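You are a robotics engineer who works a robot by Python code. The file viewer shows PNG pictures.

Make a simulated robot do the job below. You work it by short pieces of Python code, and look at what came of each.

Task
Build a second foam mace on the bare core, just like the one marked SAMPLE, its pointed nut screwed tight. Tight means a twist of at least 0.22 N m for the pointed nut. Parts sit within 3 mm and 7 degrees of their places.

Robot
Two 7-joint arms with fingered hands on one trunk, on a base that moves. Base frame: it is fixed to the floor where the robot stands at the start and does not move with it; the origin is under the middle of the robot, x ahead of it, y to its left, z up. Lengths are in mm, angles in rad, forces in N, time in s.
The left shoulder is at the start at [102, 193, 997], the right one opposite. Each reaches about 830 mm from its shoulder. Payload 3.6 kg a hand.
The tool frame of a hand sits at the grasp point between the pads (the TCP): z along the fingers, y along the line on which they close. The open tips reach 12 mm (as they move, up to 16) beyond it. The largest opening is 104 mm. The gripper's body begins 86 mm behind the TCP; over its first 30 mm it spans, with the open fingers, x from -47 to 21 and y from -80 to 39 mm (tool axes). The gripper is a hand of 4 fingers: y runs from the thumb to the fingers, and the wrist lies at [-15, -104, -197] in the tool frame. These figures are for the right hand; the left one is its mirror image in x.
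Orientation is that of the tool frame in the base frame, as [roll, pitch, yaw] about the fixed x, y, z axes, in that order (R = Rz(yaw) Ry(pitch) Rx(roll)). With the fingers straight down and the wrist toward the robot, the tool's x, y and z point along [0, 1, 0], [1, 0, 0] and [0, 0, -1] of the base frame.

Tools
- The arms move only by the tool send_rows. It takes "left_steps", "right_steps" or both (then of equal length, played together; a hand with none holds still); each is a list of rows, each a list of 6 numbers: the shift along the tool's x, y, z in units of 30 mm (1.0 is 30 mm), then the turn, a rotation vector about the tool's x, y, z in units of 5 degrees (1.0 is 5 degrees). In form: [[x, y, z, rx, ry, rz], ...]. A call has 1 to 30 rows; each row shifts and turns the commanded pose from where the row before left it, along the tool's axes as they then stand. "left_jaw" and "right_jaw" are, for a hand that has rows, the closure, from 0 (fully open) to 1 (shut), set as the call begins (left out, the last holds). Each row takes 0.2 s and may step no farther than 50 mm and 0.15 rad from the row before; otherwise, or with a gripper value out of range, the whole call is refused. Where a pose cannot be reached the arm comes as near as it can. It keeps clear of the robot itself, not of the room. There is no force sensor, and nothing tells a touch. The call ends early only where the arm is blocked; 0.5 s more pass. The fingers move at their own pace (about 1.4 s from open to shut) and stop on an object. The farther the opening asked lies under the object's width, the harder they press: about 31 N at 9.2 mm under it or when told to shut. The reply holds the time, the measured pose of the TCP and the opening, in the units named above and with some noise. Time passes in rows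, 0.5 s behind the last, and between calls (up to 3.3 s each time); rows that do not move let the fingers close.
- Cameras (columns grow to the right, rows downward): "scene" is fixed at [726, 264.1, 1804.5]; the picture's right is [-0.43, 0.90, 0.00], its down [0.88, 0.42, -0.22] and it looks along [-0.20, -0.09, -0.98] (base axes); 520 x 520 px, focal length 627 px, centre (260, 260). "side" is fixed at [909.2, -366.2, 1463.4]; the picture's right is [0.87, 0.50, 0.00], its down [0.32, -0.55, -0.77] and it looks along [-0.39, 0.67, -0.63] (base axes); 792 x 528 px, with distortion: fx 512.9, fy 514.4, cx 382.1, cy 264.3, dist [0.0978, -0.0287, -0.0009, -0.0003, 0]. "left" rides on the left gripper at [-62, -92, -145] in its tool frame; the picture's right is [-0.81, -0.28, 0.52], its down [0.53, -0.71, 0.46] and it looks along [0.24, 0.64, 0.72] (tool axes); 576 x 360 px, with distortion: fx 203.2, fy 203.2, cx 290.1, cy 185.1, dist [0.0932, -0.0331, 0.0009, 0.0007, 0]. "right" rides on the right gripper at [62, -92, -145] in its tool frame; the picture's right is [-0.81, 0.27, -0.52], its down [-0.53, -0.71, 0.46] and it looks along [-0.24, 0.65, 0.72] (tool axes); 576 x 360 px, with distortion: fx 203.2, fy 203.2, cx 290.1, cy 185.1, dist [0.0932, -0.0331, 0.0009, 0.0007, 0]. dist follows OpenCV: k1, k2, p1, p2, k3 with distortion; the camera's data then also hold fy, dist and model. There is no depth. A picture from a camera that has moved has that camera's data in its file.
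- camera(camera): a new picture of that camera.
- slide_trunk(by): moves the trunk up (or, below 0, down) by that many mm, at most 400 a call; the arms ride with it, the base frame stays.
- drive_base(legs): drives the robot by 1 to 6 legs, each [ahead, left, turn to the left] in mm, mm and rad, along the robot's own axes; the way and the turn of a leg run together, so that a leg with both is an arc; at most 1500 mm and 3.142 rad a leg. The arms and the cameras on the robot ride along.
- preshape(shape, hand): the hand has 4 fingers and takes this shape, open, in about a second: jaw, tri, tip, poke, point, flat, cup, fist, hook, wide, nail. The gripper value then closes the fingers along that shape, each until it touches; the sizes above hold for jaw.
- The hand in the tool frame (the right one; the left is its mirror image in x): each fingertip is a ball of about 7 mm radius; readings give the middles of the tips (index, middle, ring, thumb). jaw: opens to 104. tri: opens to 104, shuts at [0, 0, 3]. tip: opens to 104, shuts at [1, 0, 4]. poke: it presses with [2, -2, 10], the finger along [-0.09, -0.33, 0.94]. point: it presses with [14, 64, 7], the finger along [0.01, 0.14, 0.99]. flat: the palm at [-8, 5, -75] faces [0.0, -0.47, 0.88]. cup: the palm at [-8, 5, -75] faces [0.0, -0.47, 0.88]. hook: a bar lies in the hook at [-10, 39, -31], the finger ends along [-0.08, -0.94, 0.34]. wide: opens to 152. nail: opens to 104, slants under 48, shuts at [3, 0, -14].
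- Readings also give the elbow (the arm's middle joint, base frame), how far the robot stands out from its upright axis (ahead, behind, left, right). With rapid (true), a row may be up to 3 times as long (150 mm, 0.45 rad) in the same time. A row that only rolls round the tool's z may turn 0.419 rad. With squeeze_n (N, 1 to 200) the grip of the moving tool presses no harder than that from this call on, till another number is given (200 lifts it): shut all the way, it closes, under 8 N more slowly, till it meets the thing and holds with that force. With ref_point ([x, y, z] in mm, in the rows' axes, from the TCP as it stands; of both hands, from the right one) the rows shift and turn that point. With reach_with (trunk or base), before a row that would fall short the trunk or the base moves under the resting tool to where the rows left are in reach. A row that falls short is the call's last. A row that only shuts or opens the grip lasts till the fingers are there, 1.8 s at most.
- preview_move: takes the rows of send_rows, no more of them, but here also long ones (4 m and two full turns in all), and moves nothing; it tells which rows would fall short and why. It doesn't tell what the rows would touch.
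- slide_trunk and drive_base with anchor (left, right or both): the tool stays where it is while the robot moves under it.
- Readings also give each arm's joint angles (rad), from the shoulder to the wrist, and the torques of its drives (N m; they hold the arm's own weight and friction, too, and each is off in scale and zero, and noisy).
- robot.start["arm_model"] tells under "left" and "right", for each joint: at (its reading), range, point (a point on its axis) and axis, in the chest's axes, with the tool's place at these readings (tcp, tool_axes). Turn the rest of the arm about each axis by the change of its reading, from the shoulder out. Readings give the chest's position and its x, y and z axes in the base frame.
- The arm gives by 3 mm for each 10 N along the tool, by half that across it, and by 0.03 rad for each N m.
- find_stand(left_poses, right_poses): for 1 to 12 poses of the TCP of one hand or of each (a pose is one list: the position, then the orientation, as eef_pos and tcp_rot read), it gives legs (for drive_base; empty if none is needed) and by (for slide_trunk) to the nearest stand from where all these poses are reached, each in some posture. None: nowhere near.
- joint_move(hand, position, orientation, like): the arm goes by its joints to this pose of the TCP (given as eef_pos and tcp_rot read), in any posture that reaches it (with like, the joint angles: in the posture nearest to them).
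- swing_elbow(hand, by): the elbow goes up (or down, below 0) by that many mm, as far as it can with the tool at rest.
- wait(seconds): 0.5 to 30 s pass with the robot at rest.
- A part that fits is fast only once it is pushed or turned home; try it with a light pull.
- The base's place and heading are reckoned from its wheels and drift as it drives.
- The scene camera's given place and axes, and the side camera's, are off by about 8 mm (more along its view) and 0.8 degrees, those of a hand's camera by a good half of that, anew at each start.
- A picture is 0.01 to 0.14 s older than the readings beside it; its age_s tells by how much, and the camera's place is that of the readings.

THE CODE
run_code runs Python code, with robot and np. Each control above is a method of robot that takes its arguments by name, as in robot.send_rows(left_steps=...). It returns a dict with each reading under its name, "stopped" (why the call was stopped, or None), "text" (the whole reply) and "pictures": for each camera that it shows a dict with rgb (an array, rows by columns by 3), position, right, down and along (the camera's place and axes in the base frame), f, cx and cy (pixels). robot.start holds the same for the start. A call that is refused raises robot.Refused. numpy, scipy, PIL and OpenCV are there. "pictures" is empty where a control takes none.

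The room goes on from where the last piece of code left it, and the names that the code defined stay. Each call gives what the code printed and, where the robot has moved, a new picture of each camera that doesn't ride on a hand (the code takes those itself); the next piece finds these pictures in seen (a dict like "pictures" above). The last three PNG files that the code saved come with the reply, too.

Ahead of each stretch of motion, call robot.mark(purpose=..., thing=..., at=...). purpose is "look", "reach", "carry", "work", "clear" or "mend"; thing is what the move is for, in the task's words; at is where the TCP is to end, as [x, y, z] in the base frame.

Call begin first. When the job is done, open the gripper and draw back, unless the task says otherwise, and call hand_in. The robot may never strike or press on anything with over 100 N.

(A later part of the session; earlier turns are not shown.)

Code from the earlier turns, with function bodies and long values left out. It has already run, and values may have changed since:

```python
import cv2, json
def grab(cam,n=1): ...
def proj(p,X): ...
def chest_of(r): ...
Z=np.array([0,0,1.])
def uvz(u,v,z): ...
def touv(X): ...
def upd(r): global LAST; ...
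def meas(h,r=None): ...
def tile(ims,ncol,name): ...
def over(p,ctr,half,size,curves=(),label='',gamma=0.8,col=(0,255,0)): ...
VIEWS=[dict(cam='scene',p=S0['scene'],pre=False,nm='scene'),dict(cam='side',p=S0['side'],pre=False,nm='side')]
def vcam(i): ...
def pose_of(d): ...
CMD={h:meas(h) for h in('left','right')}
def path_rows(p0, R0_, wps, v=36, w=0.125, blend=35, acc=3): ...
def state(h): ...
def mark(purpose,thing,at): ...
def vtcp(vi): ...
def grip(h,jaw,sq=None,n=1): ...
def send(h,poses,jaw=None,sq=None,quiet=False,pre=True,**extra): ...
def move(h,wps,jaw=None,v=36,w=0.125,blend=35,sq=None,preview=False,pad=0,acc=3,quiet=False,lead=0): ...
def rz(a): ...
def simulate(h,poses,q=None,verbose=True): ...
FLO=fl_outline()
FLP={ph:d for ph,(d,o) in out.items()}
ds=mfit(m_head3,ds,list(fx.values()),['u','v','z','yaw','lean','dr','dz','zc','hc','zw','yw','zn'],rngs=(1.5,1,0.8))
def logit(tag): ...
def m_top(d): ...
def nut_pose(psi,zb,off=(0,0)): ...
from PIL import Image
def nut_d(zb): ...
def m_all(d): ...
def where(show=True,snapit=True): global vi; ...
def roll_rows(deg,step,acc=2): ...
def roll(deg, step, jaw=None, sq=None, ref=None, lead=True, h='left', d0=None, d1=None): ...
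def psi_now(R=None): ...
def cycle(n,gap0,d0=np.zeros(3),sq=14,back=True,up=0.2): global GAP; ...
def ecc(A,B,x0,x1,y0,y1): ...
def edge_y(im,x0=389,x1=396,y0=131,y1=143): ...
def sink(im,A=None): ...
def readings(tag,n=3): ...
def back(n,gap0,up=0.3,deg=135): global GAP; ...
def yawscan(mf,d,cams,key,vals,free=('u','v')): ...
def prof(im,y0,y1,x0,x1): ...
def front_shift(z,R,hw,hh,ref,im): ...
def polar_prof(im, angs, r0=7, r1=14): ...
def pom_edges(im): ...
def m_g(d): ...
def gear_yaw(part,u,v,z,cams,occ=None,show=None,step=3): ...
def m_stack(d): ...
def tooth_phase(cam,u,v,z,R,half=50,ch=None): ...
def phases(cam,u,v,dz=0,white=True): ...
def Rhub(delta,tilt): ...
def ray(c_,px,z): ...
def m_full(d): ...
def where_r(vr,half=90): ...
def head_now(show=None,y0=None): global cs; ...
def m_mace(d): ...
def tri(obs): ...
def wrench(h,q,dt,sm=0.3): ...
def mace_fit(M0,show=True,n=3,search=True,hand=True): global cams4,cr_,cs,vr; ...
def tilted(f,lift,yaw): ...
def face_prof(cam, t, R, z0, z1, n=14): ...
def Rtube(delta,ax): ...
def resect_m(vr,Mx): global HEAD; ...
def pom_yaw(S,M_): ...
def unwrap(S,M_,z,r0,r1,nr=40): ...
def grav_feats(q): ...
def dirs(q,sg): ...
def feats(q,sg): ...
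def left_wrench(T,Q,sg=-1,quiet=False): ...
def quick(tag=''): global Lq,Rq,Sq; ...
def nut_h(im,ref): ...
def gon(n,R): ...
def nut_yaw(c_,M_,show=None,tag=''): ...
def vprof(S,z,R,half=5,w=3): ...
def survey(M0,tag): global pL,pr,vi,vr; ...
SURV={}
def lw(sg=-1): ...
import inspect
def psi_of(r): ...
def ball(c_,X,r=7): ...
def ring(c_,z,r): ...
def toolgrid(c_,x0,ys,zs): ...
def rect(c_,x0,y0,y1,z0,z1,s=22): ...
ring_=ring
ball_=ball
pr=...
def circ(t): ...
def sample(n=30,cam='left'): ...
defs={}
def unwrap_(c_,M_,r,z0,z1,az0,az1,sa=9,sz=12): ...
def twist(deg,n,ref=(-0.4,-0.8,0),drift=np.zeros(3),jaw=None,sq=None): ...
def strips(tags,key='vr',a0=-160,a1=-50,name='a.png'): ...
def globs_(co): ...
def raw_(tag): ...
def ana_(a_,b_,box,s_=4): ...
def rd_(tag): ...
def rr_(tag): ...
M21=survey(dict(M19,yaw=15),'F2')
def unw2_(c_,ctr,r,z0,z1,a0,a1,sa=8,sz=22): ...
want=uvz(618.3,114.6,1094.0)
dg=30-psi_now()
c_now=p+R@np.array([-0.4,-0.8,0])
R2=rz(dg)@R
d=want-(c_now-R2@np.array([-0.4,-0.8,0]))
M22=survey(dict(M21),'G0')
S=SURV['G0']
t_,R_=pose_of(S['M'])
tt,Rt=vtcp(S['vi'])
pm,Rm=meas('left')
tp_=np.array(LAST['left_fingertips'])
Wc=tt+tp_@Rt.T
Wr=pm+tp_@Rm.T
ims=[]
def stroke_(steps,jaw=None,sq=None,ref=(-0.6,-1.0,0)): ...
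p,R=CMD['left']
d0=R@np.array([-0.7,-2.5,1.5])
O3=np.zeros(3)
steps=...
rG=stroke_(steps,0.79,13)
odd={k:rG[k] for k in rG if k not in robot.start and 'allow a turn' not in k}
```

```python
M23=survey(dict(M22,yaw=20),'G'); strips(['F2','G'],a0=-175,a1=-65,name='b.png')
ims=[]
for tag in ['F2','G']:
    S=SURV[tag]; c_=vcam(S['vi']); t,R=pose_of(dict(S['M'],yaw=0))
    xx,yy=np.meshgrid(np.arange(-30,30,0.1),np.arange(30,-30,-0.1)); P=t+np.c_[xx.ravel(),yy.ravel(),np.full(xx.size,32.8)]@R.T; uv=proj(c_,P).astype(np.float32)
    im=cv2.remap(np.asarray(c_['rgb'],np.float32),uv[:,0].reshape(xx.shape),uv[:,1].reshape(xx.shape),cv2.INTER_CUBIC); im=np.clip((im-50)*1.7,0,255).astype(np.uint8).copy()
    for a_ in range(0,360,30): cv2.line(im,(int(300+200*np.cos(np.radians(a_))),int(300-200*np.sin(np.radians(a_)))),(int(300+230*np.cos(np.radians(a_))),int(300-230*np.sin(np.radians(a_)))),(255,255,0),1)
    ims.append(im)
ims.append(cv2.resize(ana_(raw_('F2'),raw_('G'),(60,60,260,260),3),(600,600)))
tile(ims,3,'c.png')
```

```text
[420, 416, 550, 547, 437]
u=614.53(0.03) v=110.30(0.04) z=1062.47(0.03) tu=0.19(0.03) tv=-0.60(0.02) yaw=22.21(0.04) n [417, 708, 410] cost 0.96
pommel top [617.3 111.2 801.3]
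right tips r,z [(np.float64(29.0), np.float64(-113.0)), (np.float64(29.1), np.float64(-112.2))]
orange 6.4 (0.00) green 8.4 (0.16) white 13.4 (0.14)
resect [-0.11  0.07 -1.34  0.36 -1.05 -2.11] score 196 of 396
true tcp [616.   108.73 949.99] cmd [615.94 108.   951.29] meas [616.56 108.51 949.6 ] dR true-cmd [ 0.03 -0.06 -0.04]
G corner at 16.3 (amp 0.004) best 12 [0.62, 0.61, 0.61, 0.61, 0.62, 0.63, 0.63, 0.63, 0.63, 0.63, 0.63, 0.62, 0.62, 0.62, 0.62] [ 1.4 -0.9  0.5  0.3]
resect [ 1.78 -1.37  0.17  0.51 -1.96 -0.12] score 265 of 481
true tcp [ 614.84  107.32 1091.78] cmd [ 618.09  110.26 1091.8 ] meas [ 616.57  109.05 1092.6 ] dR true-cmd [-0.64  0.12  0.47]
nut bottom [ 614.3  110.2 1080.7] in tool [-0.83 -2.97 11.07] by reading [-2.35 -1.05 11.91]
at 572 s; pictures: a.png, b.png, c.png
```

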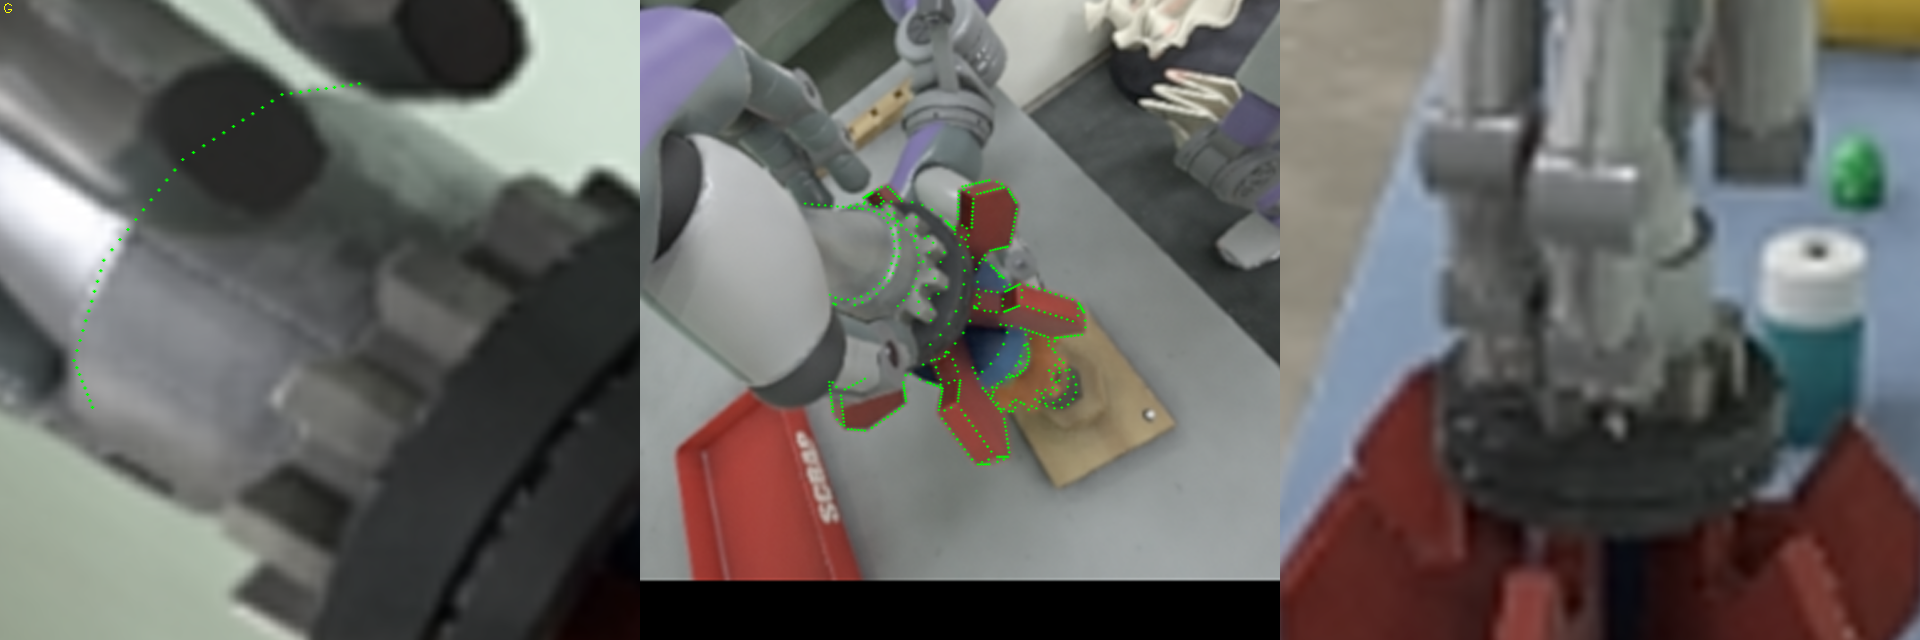

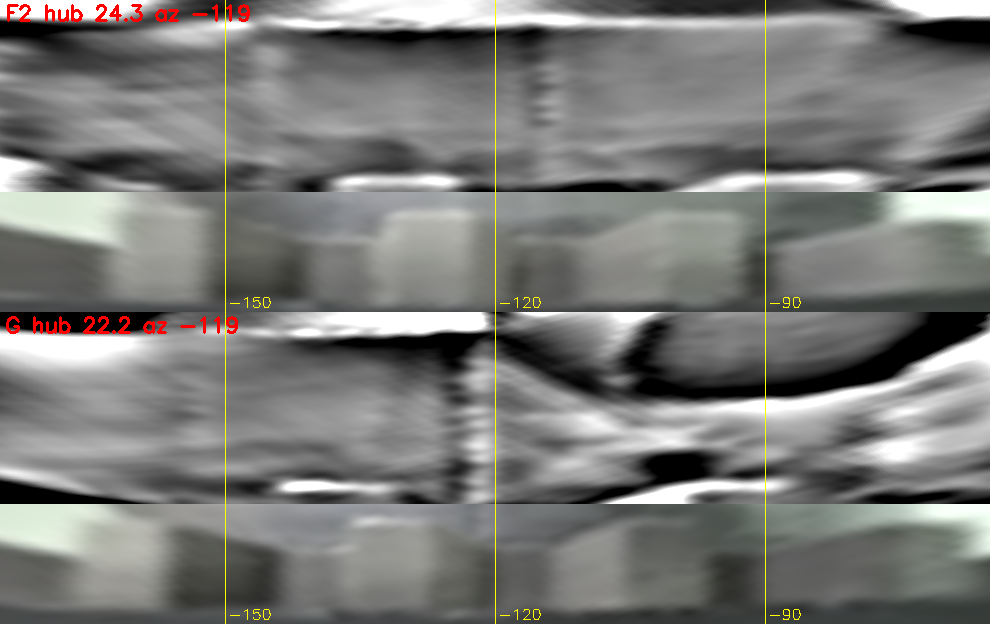

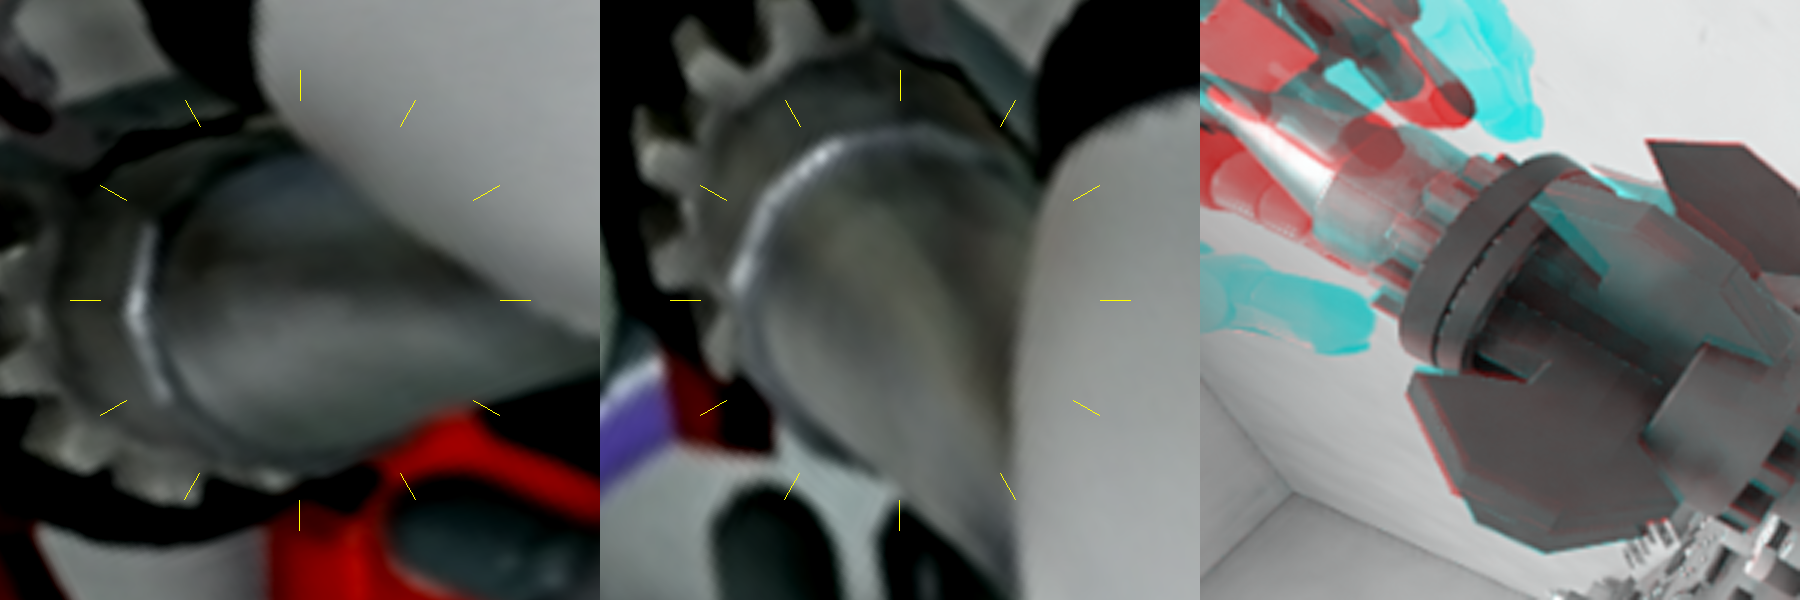

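```python
for k in ('m_flange','m_mace','m_head1','path_rows','move','mace_fit'): print(defs[k][-1][1][:1100]); print()
print(np.round(FLP,1) if not isinstance(FLP,dict) else FLP); print(FLO)
print({k:round(float(v),2) for k,v in ds.items() if not k.startswith('_') and np.isscalar(v)})
print(LAST['right_fingertips'],touv(CMD['right'][1][:,2]))
```

```text
0527557309613496), 'tv': np.float64(0.35160387959378964), 'yaw': np.float64(0.2843205918359643)}, '_n': [78, 50]}, -150: {'r0': 13.0, 'r1': 24.4, 'ch': 1.3, 'Ht': 31.0, 'Hn': 11.633608334630873, 'rn': 33.008203946106356, 'rb': 43.1, 'Hb': 27.366004351265552, 'ro': 57.6, 'Ho': 9.2, 'th': 7.25, 'u': 613.6930705203891, 'v': 111.09273182483076, 'z': 1018.0486926066048, 'tu': 1.1621442489712948, 'tv': -2.021747849075623, 'yaw': -151.6190239344304, '_cost': 0.49807246211417666, '_sd': {'u': np.float64(0.13958346771520713), 'v': np.float64(0.19538816351160332), 'z': np.float64(0.1731499717266491), 'tu': np.float64(0.20538822351547026), 'tv': np.float64(0.20187463588582416), 'yaw': np.float64(0.2619822079342953)}, '_n': [118, 123]}, 90: {'r0': 13.0, 'r1': 24.4, 'ch': 1.3, 'Ht': 31.0, 'Hn': 11.633608334630873, 'rn': 33.008203946106356, 'rb': 43.1, 'Hb': 27.366004351265552, 'ro': 57.6, 'Ho': 9.2, 'th': 7.25, 'u': 613.7888034447518, 'v': 111.66495110605338, 'z': 1017.5298952875519, 'tu': -2.4049908905057094, 'tv': 0.32302350072407704, 'yaw': 86.91401415217057, '_cost': 0.5014692065145251, '_sd': {'u': np.float64(0.24546756955453342), 'v': np.float64(0.22056994541656177), 'z': np.float64(0.5792110062961828), 'tu': np.float64(0.32814615736218367), 'tv': np.float64(0.1917434094682437), 'yaw': np.float64(0.23898306731594432)}, '_n': [110, 18]}}
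[[ 13.     -3.6    44.1  ]
 [ 15.85   -3.6    44.1  ]
 [ 18.7    -3.6    44.1  ]
 [ 21.55   -3.6    44.1  ]
 [ 24.4    -3.6    44.1  ]
 [ 24.4    -3.6    44.1  ]
 [ 24.4    -3.6    41.679]
 [ 24.4    -3.6    39.258]
 [ 24.4    -3.6    36.838]
 [ 24.4    -3.6    34.417]
 [ 24.4    -3.6    31.996]
 [ 24.4    -3.6    29.575]
 [ 24.4    -3.6    27.154]
 [ 24.4    -3.6    24.734]
 [ 24.4    -3.6    24.734]
 [ 27.269  -3.6    24.734]
 [ 30.139  -3.6    24.734]
 [ 33.008  -3.6    24.734]
 [ 33.008  -3.6    24.734]
 [ 34.27   -3.6    26.7  ]
 [ 35.531  -3.6    28.667]
 [ 36.793  -3.6    30.633]
 [ 38.054  -3.6    32.6  ]
 [ 39.316  -3.6    34.566]
 [ 40.577  -3.6    36.533]
 [ 41.839  -3.6    38.499]
 [ 43.1    -3.6    40.466]
 [ 43.1    -3.6    40.466]
 [ 44.55   -3.6    38.649]
 [ 46.     -3.6    36.833]
 [ 47.45   -3.6    35.016]
 [ 48.9    -3.6    33.2  ]
 [ 50.35   -3.6    31.383]
 [ 51.8    -3.6    29.566]
 [ 53.25   -3.6    27.75 ]
 [ 54.7    -3.6    25.933]
 [ 56.15   -3.6    24.117]
 [ 57.6    -3.6    22.3  ]
 [ 57.6    -3.6    22.3  ]
 [ 57.6    -3.6    20.   ]
 [ 57.6    -3.6    17.7  ]
 [ 57.6    -3.6    15.4  ]
 [ 57.6    -3.6    13.1  ]
 [ 57.6    -3.6    10.8  ]
 [ 57.6    -3.6     8.5  ]
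 [ 57.6    -3.6     6.2  ]
 [ 57.6    -3.6     3.9  ]
 [ 57.6    -3.6     3.9  ]
 [ 56.15   -3.6     2.083]
 [ 54.7    -3.6     0.267]
 [ 53.25   -3.6    -1.55 ]
 [ 51.8    -3.6    -3.366]
 [ 50.35   -3.6    -5.183]
 [ 48.9    -3.6    -7.   ]
 [ 47.45   -3.6    -8.816]
 [ 46.     -3.6   -10.633]
 [ 44.55   -3.6   -12.449]
 [ 43.1    -3.6   -14.266]
 [ 43.1    -3.6   -14.266]
 [ 41.839  -3.6   -12.299]
 [ 40.577  -3.6   -10.333]
 [ 39.316  -3.6    -8.366]
 [ 38.054  -3.6    -6.4  ]
 [ 36.793  -3.6    -4.433]
 [ 35.531  -3.6    -2.467]
 [ 34.27   -3.6    -0.5  ]
 [ 33.008  -3.6     1.466]
 [ 33.008  -3.6     1.466]
 [ 30.139  -3.6     1.466]
 [ 27.269  -3.6     1.466]
 [ 24.4    -3.6     1.466]
 [ 24.4    -3.6     1.466]
 [ 24.4    -3.6    -0.954]
 [ 24.4    -3.6    -3.375]
 [ 24.4    -3.6    -5.796]
 [ 24.4    -3.6    -8.217]
 [ 24.4    -3.6   -10.638]
 [ 24.4    -3.6   -13.058]
 [ 24.4    -3.6   -15.479]
 [ 24.4    -3.6   -17.9  ]
 [ 24.4    -3.6   -17.9  ]
 [ 21.55   -3.6   -17.9  ]
 [ 18.7    -3.6   -17.9  ]
 [ 15.85   -3.6   -17.9  ]
 [ 13.     -3.6   -17.9  ]
 [ 13.     -3.6   -17.9  ]
 [ 13.     -3.6   -15.833]
 [ 13.     -3.6   -13.767]
 [ 13.     -3.6   -11.7  ]
 [ 13.     -3.6    -9.633]
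 [ 13.     -3.6    -7.567]
 [ 13.     -3.6    -5.5  ]
 [ 13.     -3.6    -3.433]
 [ 13.     -3.6    -1.367]
 [ 13.     -3.6     0.7  ]
 [ 13.     -3.6     2.767]
 [ 13.     -3.6     4.833]
 [ 13.     -3.6     6.9  ]
 [ 13.     -3.6     8.967]
 [ 13.     -3.6    11.033]
 [ 13.     -3.6    13.1  ]
 [ 13.     -3.6    15.167]
 [ 13.     -3.6    17.233]
 [ 13.     -3.6    19.3  ]
 [ 13.     -3.6    21.367]
 [ 13.     -3.6    23.433]
 [ 13.     -3.6    25.5  ]
 [ 13.     -3.6    27.567]
 [ 13.     -3.6    29.633]
 [ 13.     -3.6    31.7  ]
 [ 13.     -3.6    33.767]
 [ 13.     -3.6    35.833]
 [ 13.     -3.6    37.9  ]
 [ 13.     -3.6    39.967]
 [ 13.     -3.6    42.033]
 [ 13.     -3.6    44.1  ]
 [ 13.      3.6    44.1  ]
 [ 15.85    3.6    44.1  ]
 [ 18.7     3.6    44.1  ]
 [ 21.55    3.6    44.1  ]
 [ 24.4     3.6    44.1  ]
 [ 24.4     3.6    44.1  ]
 [ 24.4     3.6    41.679]
 [ 24.4     3.6    39.258]
 [ 24.4     3.6    36.838]
 [ 24.4     3.6    34.417]
 [ 24.4     3.6    31.996]
 [ 24.4     3.6    29.575]
 [ 24.4     3.6    27.154]
 [ 24.4     3.6    24.734]
 [ 24.4     3.6    24.734]
 [ 27.269   3.6    24.734]
 [ 30.139   3.6    24.734]
 [ 33.008   3.6    24.734]
 [ 33.008   3.6    24.734]
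 [ 34.27    3.6    26.7  ]
 [ 35.531   3.6    28.667]
 [ 36.793   3.6    30.633]
 [ 38.054   3.6    32.6  ]
 [ 39.316   3.6    34.566]
 [ 40.577   3.6    36.533]
 [ 41.839   3.6    38.499]
 [ 43.1     3.6    40.466]
 [ 43.1     3.6    40.466]
 [ 44.55    3.6    38.649]
 [ 46.      3.6    36.833]
 [ 47.45    3.6    35.016]
 [ 48.9     3.6    33.2  ]
 [ 50.35    3.6    31.383]
 [ 51.8     3.6    29.566]
 [ 53.25    3.6    27.75 ]
 [ 54.7     3.6    25.933]
 [ 56.15    3.6    24.117]
 [ 57.6     3.6    22.3  ]
 [ 57.6     3.6    22.3  ]
 [ 57.6     3.6    20.   ]
 [ 57.6     3.6    17.7  ]
 [ 57.6     3.6    15.4  ]
 [ 57.6     3.6    13.1  ]
 [ 57.6     3.6    10.8  ]
 [ 57.6     3.6     8.5  ]
 [ 57.6     3.6     6.2  ]
 [ 57.6     3.6     3.9  ]
 [ 57.6     3.6     3.9  ]
 [ 56.15    3.6     2.083]
 [ 54.7     3.6     0.267]
 [ 53.25    3.6    -1.55 ]
 [ 51.8     3.6    -3.366]
 [ 50.35    3.6    -5.183]
 [ 48.9     3.6    -7.   ]
 [ 47.45    3.6    -8.816]
 [ 46.      3.6   -10.633]
 [ 44.55    3.6   -12.449]
 [ 43.1     3.6   -14.266]
 [ 43.1     3.6   -14.266]
 [ 41.839   3.6   -12.299]
 [ 40.577   3.6   -10.333]
 [ 39.316   3.6    -8.366]
 [ 38.054   3.6    -6.4  ]
 [ 36.793   3.6    -4.433]
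 [ 35.531   3.6    -2.467]
 [ 34.27    3.6    -0.5  ]
 [ 33.008   3.6     1.466]
 [ 33.008   3.6     1.466]
 [ 30.139   3.6     1.466]
 [ 27.269   3.6     1.466]
 [ 24.4     3.6     1.466]
 [ 24.4     3.6     1.466]
 [ 24.4     3.6    -0.954]
 [ 24.4     3.6    -3.375]
 [ 24.4     3.6    -5.796]
 [ 24.4     3.6    -8.217]
 [ 24.4     3.6   -10.638]
 [ 24.4     3.6   -13.058]
 [ 24.4     3.6   -15.479]
 [ 24.4     3.6   -17.9  ]
 [ 24.4     3.6   -17.9  ]
 [ 21.55    3.6   -17.9  ]
 [ 18.7     3.6   -17.9  ]
 [ 15.85    3.6   -17.9  ]
 [ 13.      3.6   -17.9  ]
 [ 13.      3.6   -17.9  ]
 [ 13.      3.6   -15.833]
 [ 13.      3.6   -13.767]
 [ 13.      3.6   -11.7  ]
 [ 13.      3.6    -9.633]
 [ 13.      3.6    -7.567]
 [ 13.      3.6    -5.5  ]
 [ 13.      3.6    -3.433]
 [ 13.      3.6    -1.367]
 [ 13.      3.6     0.7  ]
 [ 13.      3.6     2.767]
 [ 13.      3.6     4.833]
 [ 13.      3.6     6.9  ]
 [ 13.      3.6     8.967]
 [ 13.      3.6    11.033]
 [ 13.      3.6    13.1  ]
 [ 13.      3.6    15.167]
 [ 13.      3.6    17.233]
 [ 13.      3.6    19.3  ]
 [ 13.      3.6    21.367]
 [ 13.      3.6    23.433]
 [ 13.      3.6    25.5  ]
 [ 13.      3.6    27.567]
 [ 13.      3.6    29.633]
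 [ 13.      3.6    31.7  ]
 [ 13.      3.6    33.767]
 [ 13.      3.6    35.833]
 [ 13.      3.6    37.9  ]
 [ 13.      3.6    39.967]
 [ 13.      3.6    42.033]
 [ 13.      3.6    44.1  ]]
{'u': 787.37, 'v': 272.64, 'z': 1064.37, 'Rs': 12.18, 'af': 12.3, 'hs': 45.15, 'h': 70.86, 'Ro': 29.77, 's0': 13.37, 's1': 25.28, 'sw': 8.21, 'yaw': 29.26, 'tu': 0.0, 'tv': 0.0, 'lean': 0.29, 'dr': 0.0, 'dz': 0.61, 'zc': 6.83, 'hc': 12.41, 'zw': 18.01, 'yw': -1.24, 'zn': 18.48}
[[0.0, 28.2, 4.4], [-9.0, -4.7, -46.9], [-25.2, -6.1, -55.0], [0.6, -29.8, 3.6]] [-0.041  0.999 -0.005]
at 572 s; pictures: none, as the robot has not moved
```

```python
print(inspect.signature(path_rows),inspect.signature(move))
AX=np.array([614.7,110.5]); OFFR=np.array([-0.2,-1.2,1.2])   # cmd minus true for the right hand here
def fl_pose(phi,Rb,side,dl,z=1031):
    # the thumb's ball at radius Rb, 'side' mm clockwise of the flange's mid-plane at azimuth phi
    e=np.array([np.cos(np.radians(phi)),np.sin(np.radians(phi))]); tn=np.array([-e[1],e[0]])
    b_=AX+Rb*e-side*tn; Rr_=rz(dl-2.35)@CMD0R
    return uvz(b_[0],b_[1],z)+uvz(*OFFR)-Rr_@np.array([0.3,-29.5,3.3]),Rr_
p,R=CMD['right']; CMD0R=R.copy()
w4=fl_pose(-97.8,49,17,-6); w3=(w4[0]-w4[1][:,2]*30,w4[1]); w2=(w3[0]-Z*35-w4[1][:,2]*2,rz(-5)@R); w1=(p-R[:,2]*48+Z*2,R)
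PLR=path_rows(p,R,[w1,w2,w3,w4],v=16,blend=22,acc=2); print(len(PLR),[touv(x[0]).round(0).tolist() for x in PLR])
CH=chest_of(LAST); simulate('right',PLR)
# least distance of the open tips and knuckles to the mace's parts
t_,R_=pose_of(M23)
def mace_dist(X):
    q_=(X-t_)@R_; r_=np.hypot(q_[0],q_[1]); z_=q_[2]+1062.4; d_=[]
    for r0,z0,z1 in((15,800,909),(29.2,909,919),(13.2,919,968),(21,968,981),(29.8,981,1018),(29.8,1056,1070)): d_.append(np.hypot(max(r_-r0,0),max(z0-z_,z_-z1,0)))
    for k_ in range(6):
        a_=np.radians(60*k_); x_=q_[0]*np.cos(a_)+q_[1]*np.sin(a_); y_=-q_[0]*np.sin(a_)+q_[1]*np.cos(a_)
        d_.append(np.linalg.norm([max(x_-57.6,-x_,0),max(abs(y_)-3.6,0),max(1004-z_,z_-1058.5,0)]))
    return min(d_)
pts_=np.array([[0,28.2,4.4],[0.6,-29.8,3.6],[0,38,-12],[0,-42,-17],[-9,-4.7,-47],[-25,-6,-55],[-12,30,-35],[-28,25,-42]])
print(np.array([[mace_dist(pp+RR@x) for x in pts_] for pp,RR in PLR]).min(0).round(1))
```

```text
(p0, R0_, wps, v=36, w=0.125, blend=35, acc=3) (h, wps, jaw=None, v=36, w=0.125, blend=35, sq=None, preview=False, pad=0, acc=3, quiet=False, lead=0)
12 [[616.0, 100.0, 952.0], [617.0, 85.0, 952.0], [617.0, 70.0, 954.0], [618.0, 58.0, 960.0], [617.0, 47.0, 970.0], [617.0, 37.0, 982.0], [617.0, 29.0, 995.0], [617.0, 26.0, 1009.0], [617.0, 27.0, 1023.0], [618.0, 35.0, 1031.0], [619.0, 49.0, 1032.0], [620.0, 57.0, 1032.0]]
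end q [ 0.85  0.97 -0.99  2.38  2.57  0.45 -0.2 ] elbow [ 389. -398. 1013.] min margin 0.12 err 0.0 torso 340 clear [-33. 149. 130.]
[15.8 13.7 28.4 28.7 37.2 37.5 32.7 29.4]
at 572 s; pictures: none, as the robot has not moved
```

```python
mark('reach','flange',w4[0])
send('right',PLR,sq=4,quiet=True); rr_('beside')
M24=survey(dict(M23),'H0'); strips(['G','H0'],a0=-175,a1=-65,name='b.png')
Image.fromarray(cv2.resize(np.asarray(pr['rgb'],np.uint8),None,fx=2.6,fy=2.6,interpolation=cv2.INTER_CUBIC)).save('c.png')
```

```text
{"right joints allow a turn about the tool's z of": [0.175, -0.349]}
beside t 575.2 [ 619.9   58.6 1031.7] err [-0.1  1.9 -0.4] [-0.08  0.17 -0.17] op 40.8 [0.0, 28.2, 4.4] [0.6, -29.8, 3.6] gap 58.0 tq [5.66, 3.18, 3.3, 5.04, -0.26, -0.21, -0.14]
[426, 623, 625, 620, 374]
u=614.65(0.03) v=110.44(0.04) z=1063.64(0.03) tu=-0.02(0.03) tv=-0.19(0.02) yaw=21.30(0.04) n [427, 703, 553] cost 0.94
pommel top [615.5 110.3 802.4]
right tips r,z [(np.float64(60.7), np.float64(-32.0)), (np.float64(51.0), np.float64(-31.4))]
orange -1.4 (0.01) green 2.1 (0.03) white -14.5 (0.08)
resect [ 0.08 -0.17 -0.37 -1.12 -0.45 -0.62] score 271 of 541
true tcp [ 618.76   57.01 1032.07] cmd [ 620.     56.68 1032.12] meas [ 619.92   58.63 1031.7 ] dR true-cmd [-0.09  0.15 -0.19]
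H0 corner at 14.8 (amp 0.003) best 16 [0.82, 0.82, 0.84, 0.84, 0.83, 0.83, 0.83, 0.84, 0.84, 0.84, 0.84, 0.83, 0.83, 0.82, 0.82] [ 2.2 -0.3  0.4 -0.4]
resect [ 0.99 -1.9  -0.98  1.4  -0.87  1.13] score 244 of 438
true tcp [ 614.8   107.49 1093.39] cmd [ 618.09  110.26 1091.8 ] meas [ 616.7   109.11 1092.7 ] dR true-cmd [-0.6   0.11  0.37]
nut bottom [ 614.6  110.4 1081.9] in tool [-0.54 -3.03 11.51] by reading [-2.25 -1.2  10.84]
at 575 s; pictures: scene, side, a.png, b.png, c.png
```

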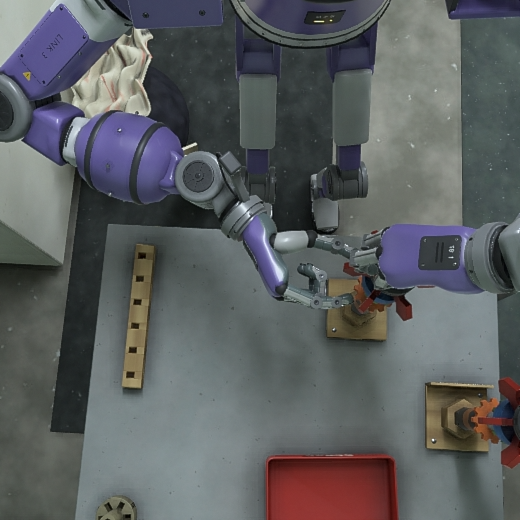

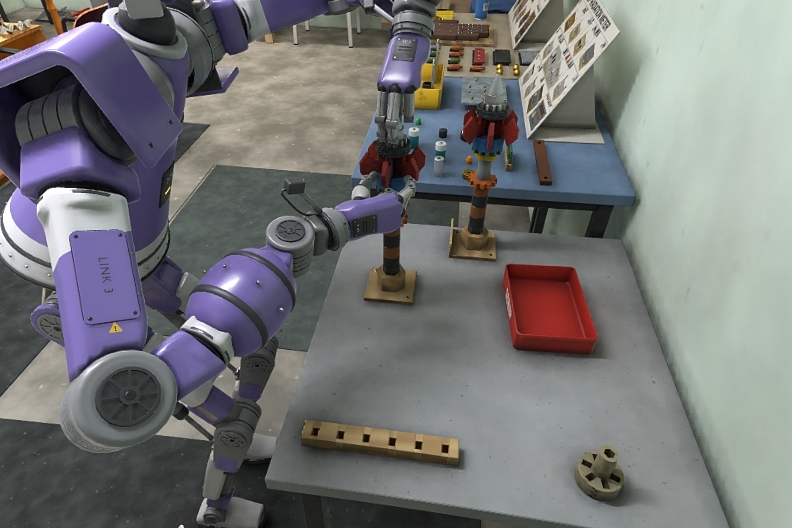

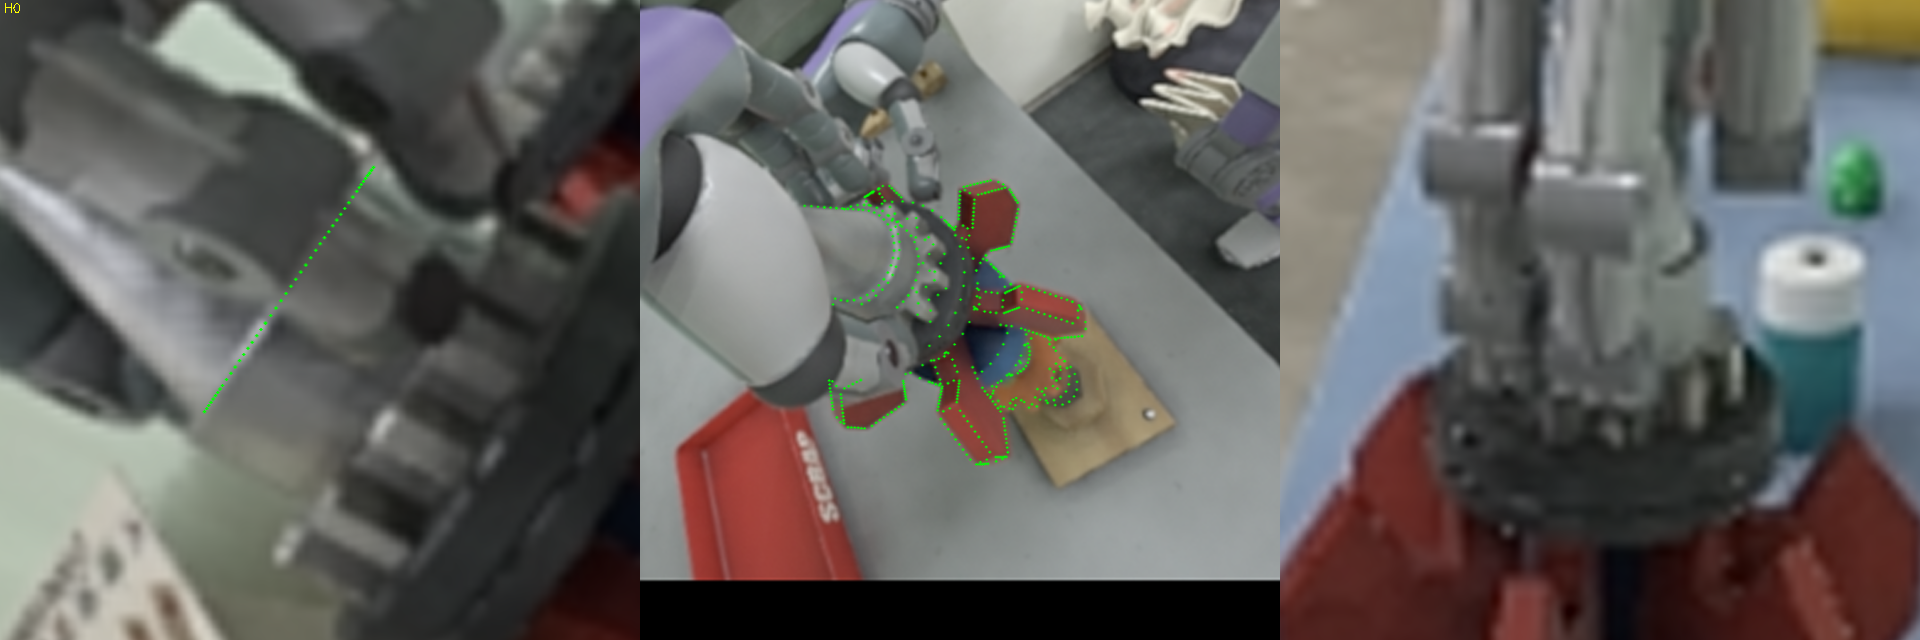

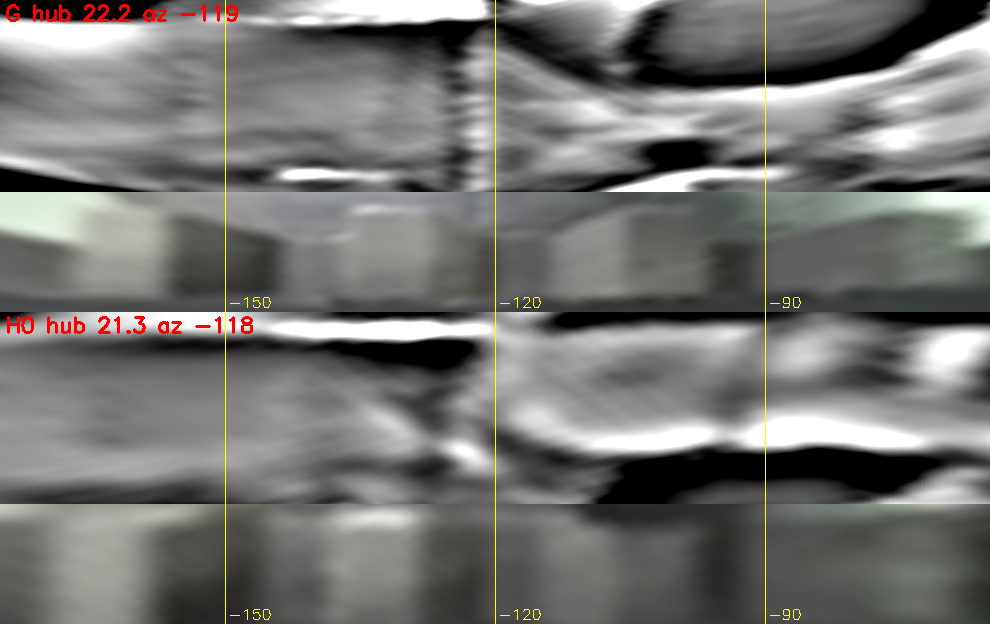

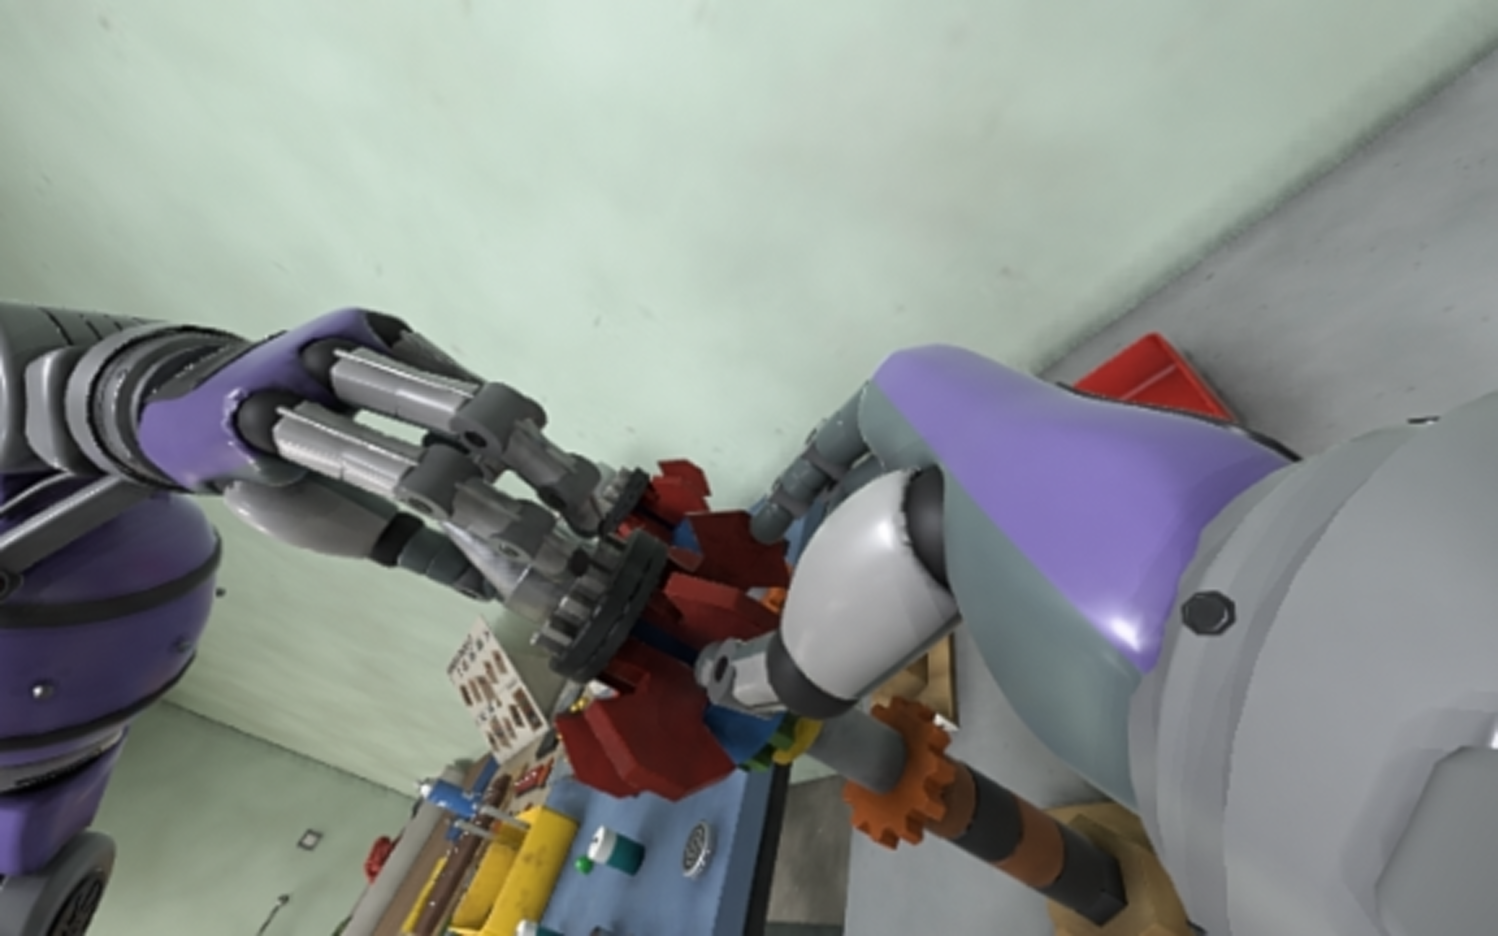

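```python
def rawL_(tag): return np.asarray(VIEWS[SURV[tag]['vi']]['p']['rgb'],np.float32)
def rawS_(tag): return np.asarray(SURV[tag]['side']['rgb'],np.float32)
def cmp_(a_,b_,name='a.png'):
    tile([ana_(rawL_(a_),rawL_(b_),(250,170,410,320),6),ana_(rawS_(a_),rawS_(b_),(352,95,436,185),10)],2,name)
cmp_('G','H0')
S=SURV['H0']; tt,Rt=vtcp(S['vr']); b_=tt+Rt@np.array(LAST['right_fingertips'][3]); t_,R_=pose_of(dict(M23,yaw=M23['yaw']-120)); print('thumb in flange frame',((b_-t_)@R_).round(1))
```

```text
thumb in flange frame [ 49.6 -18.8 -29.5]
at 575 s; pictures: a.png
```

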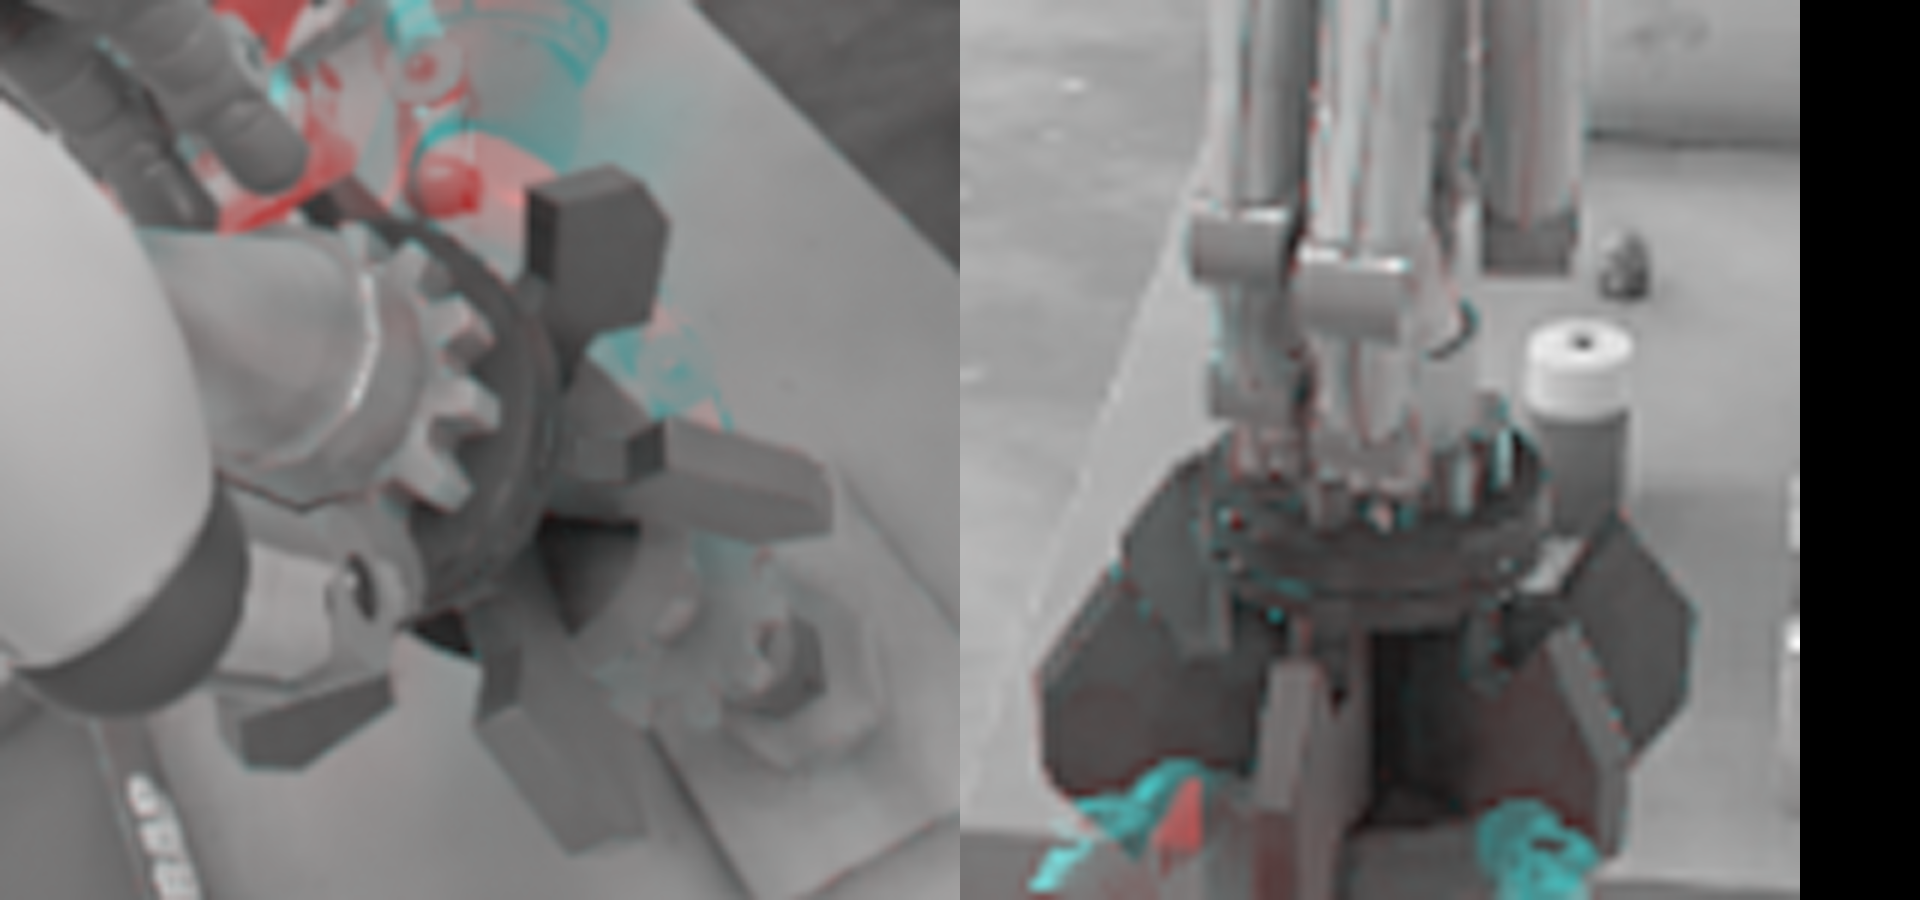

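```python
TN=uvz(0.995,-0.105,0); p,R=CMD['right']; TQ0=np.array(LAST['right_joint torques']); PR0=p.copy()
mark('work','flange',p+TN*13.5)
send('right',[(p+TN*s_,R) for s_ in (3,7,9.5,11.5,13,13.5)],quiet=True); rr_('push')
CH=chest_of(LAST); wr=wrench('right',LAST['right_joint angles'],np.array(LAST['right_joint torques'])-TQ0,0.08)
qL=grab('left',3); qS=grab('side',3)
tile([ana_(rawL_('H0'),qL['rgb'],(250,170,410,320),6),ana_(rawS_('H0'),qS['rgb'],(352,95,436,185),10)],2,'a.png')
```

```text
{"right joints allow a turn about the tool's z of": [0.175, -0.349]}
push t 576.6 [ 633.5   57.3 1030. ] err [ 0.   2.1 -2.1] [-0.08  0.17 -0.06] op 41.1 [0.0, 28.2, 4.4] [0.6, -29.8, 3.6] gap 58.0 tq [6.02, 3.13, 3.97, 4.6, -0.29, -0.19, -0.14]
right force on hand uvz [-1.2 -0.8 -0.4] moment [ 0.01  0.01 -0.02] sd [0.7  2.35 0.72 0.08 0.05 0.08] res [-0.01  0.12  0.34 -0.31  0.01 -0.07 -0.01]
at 577 s; pictures: scene, side, a.png
```

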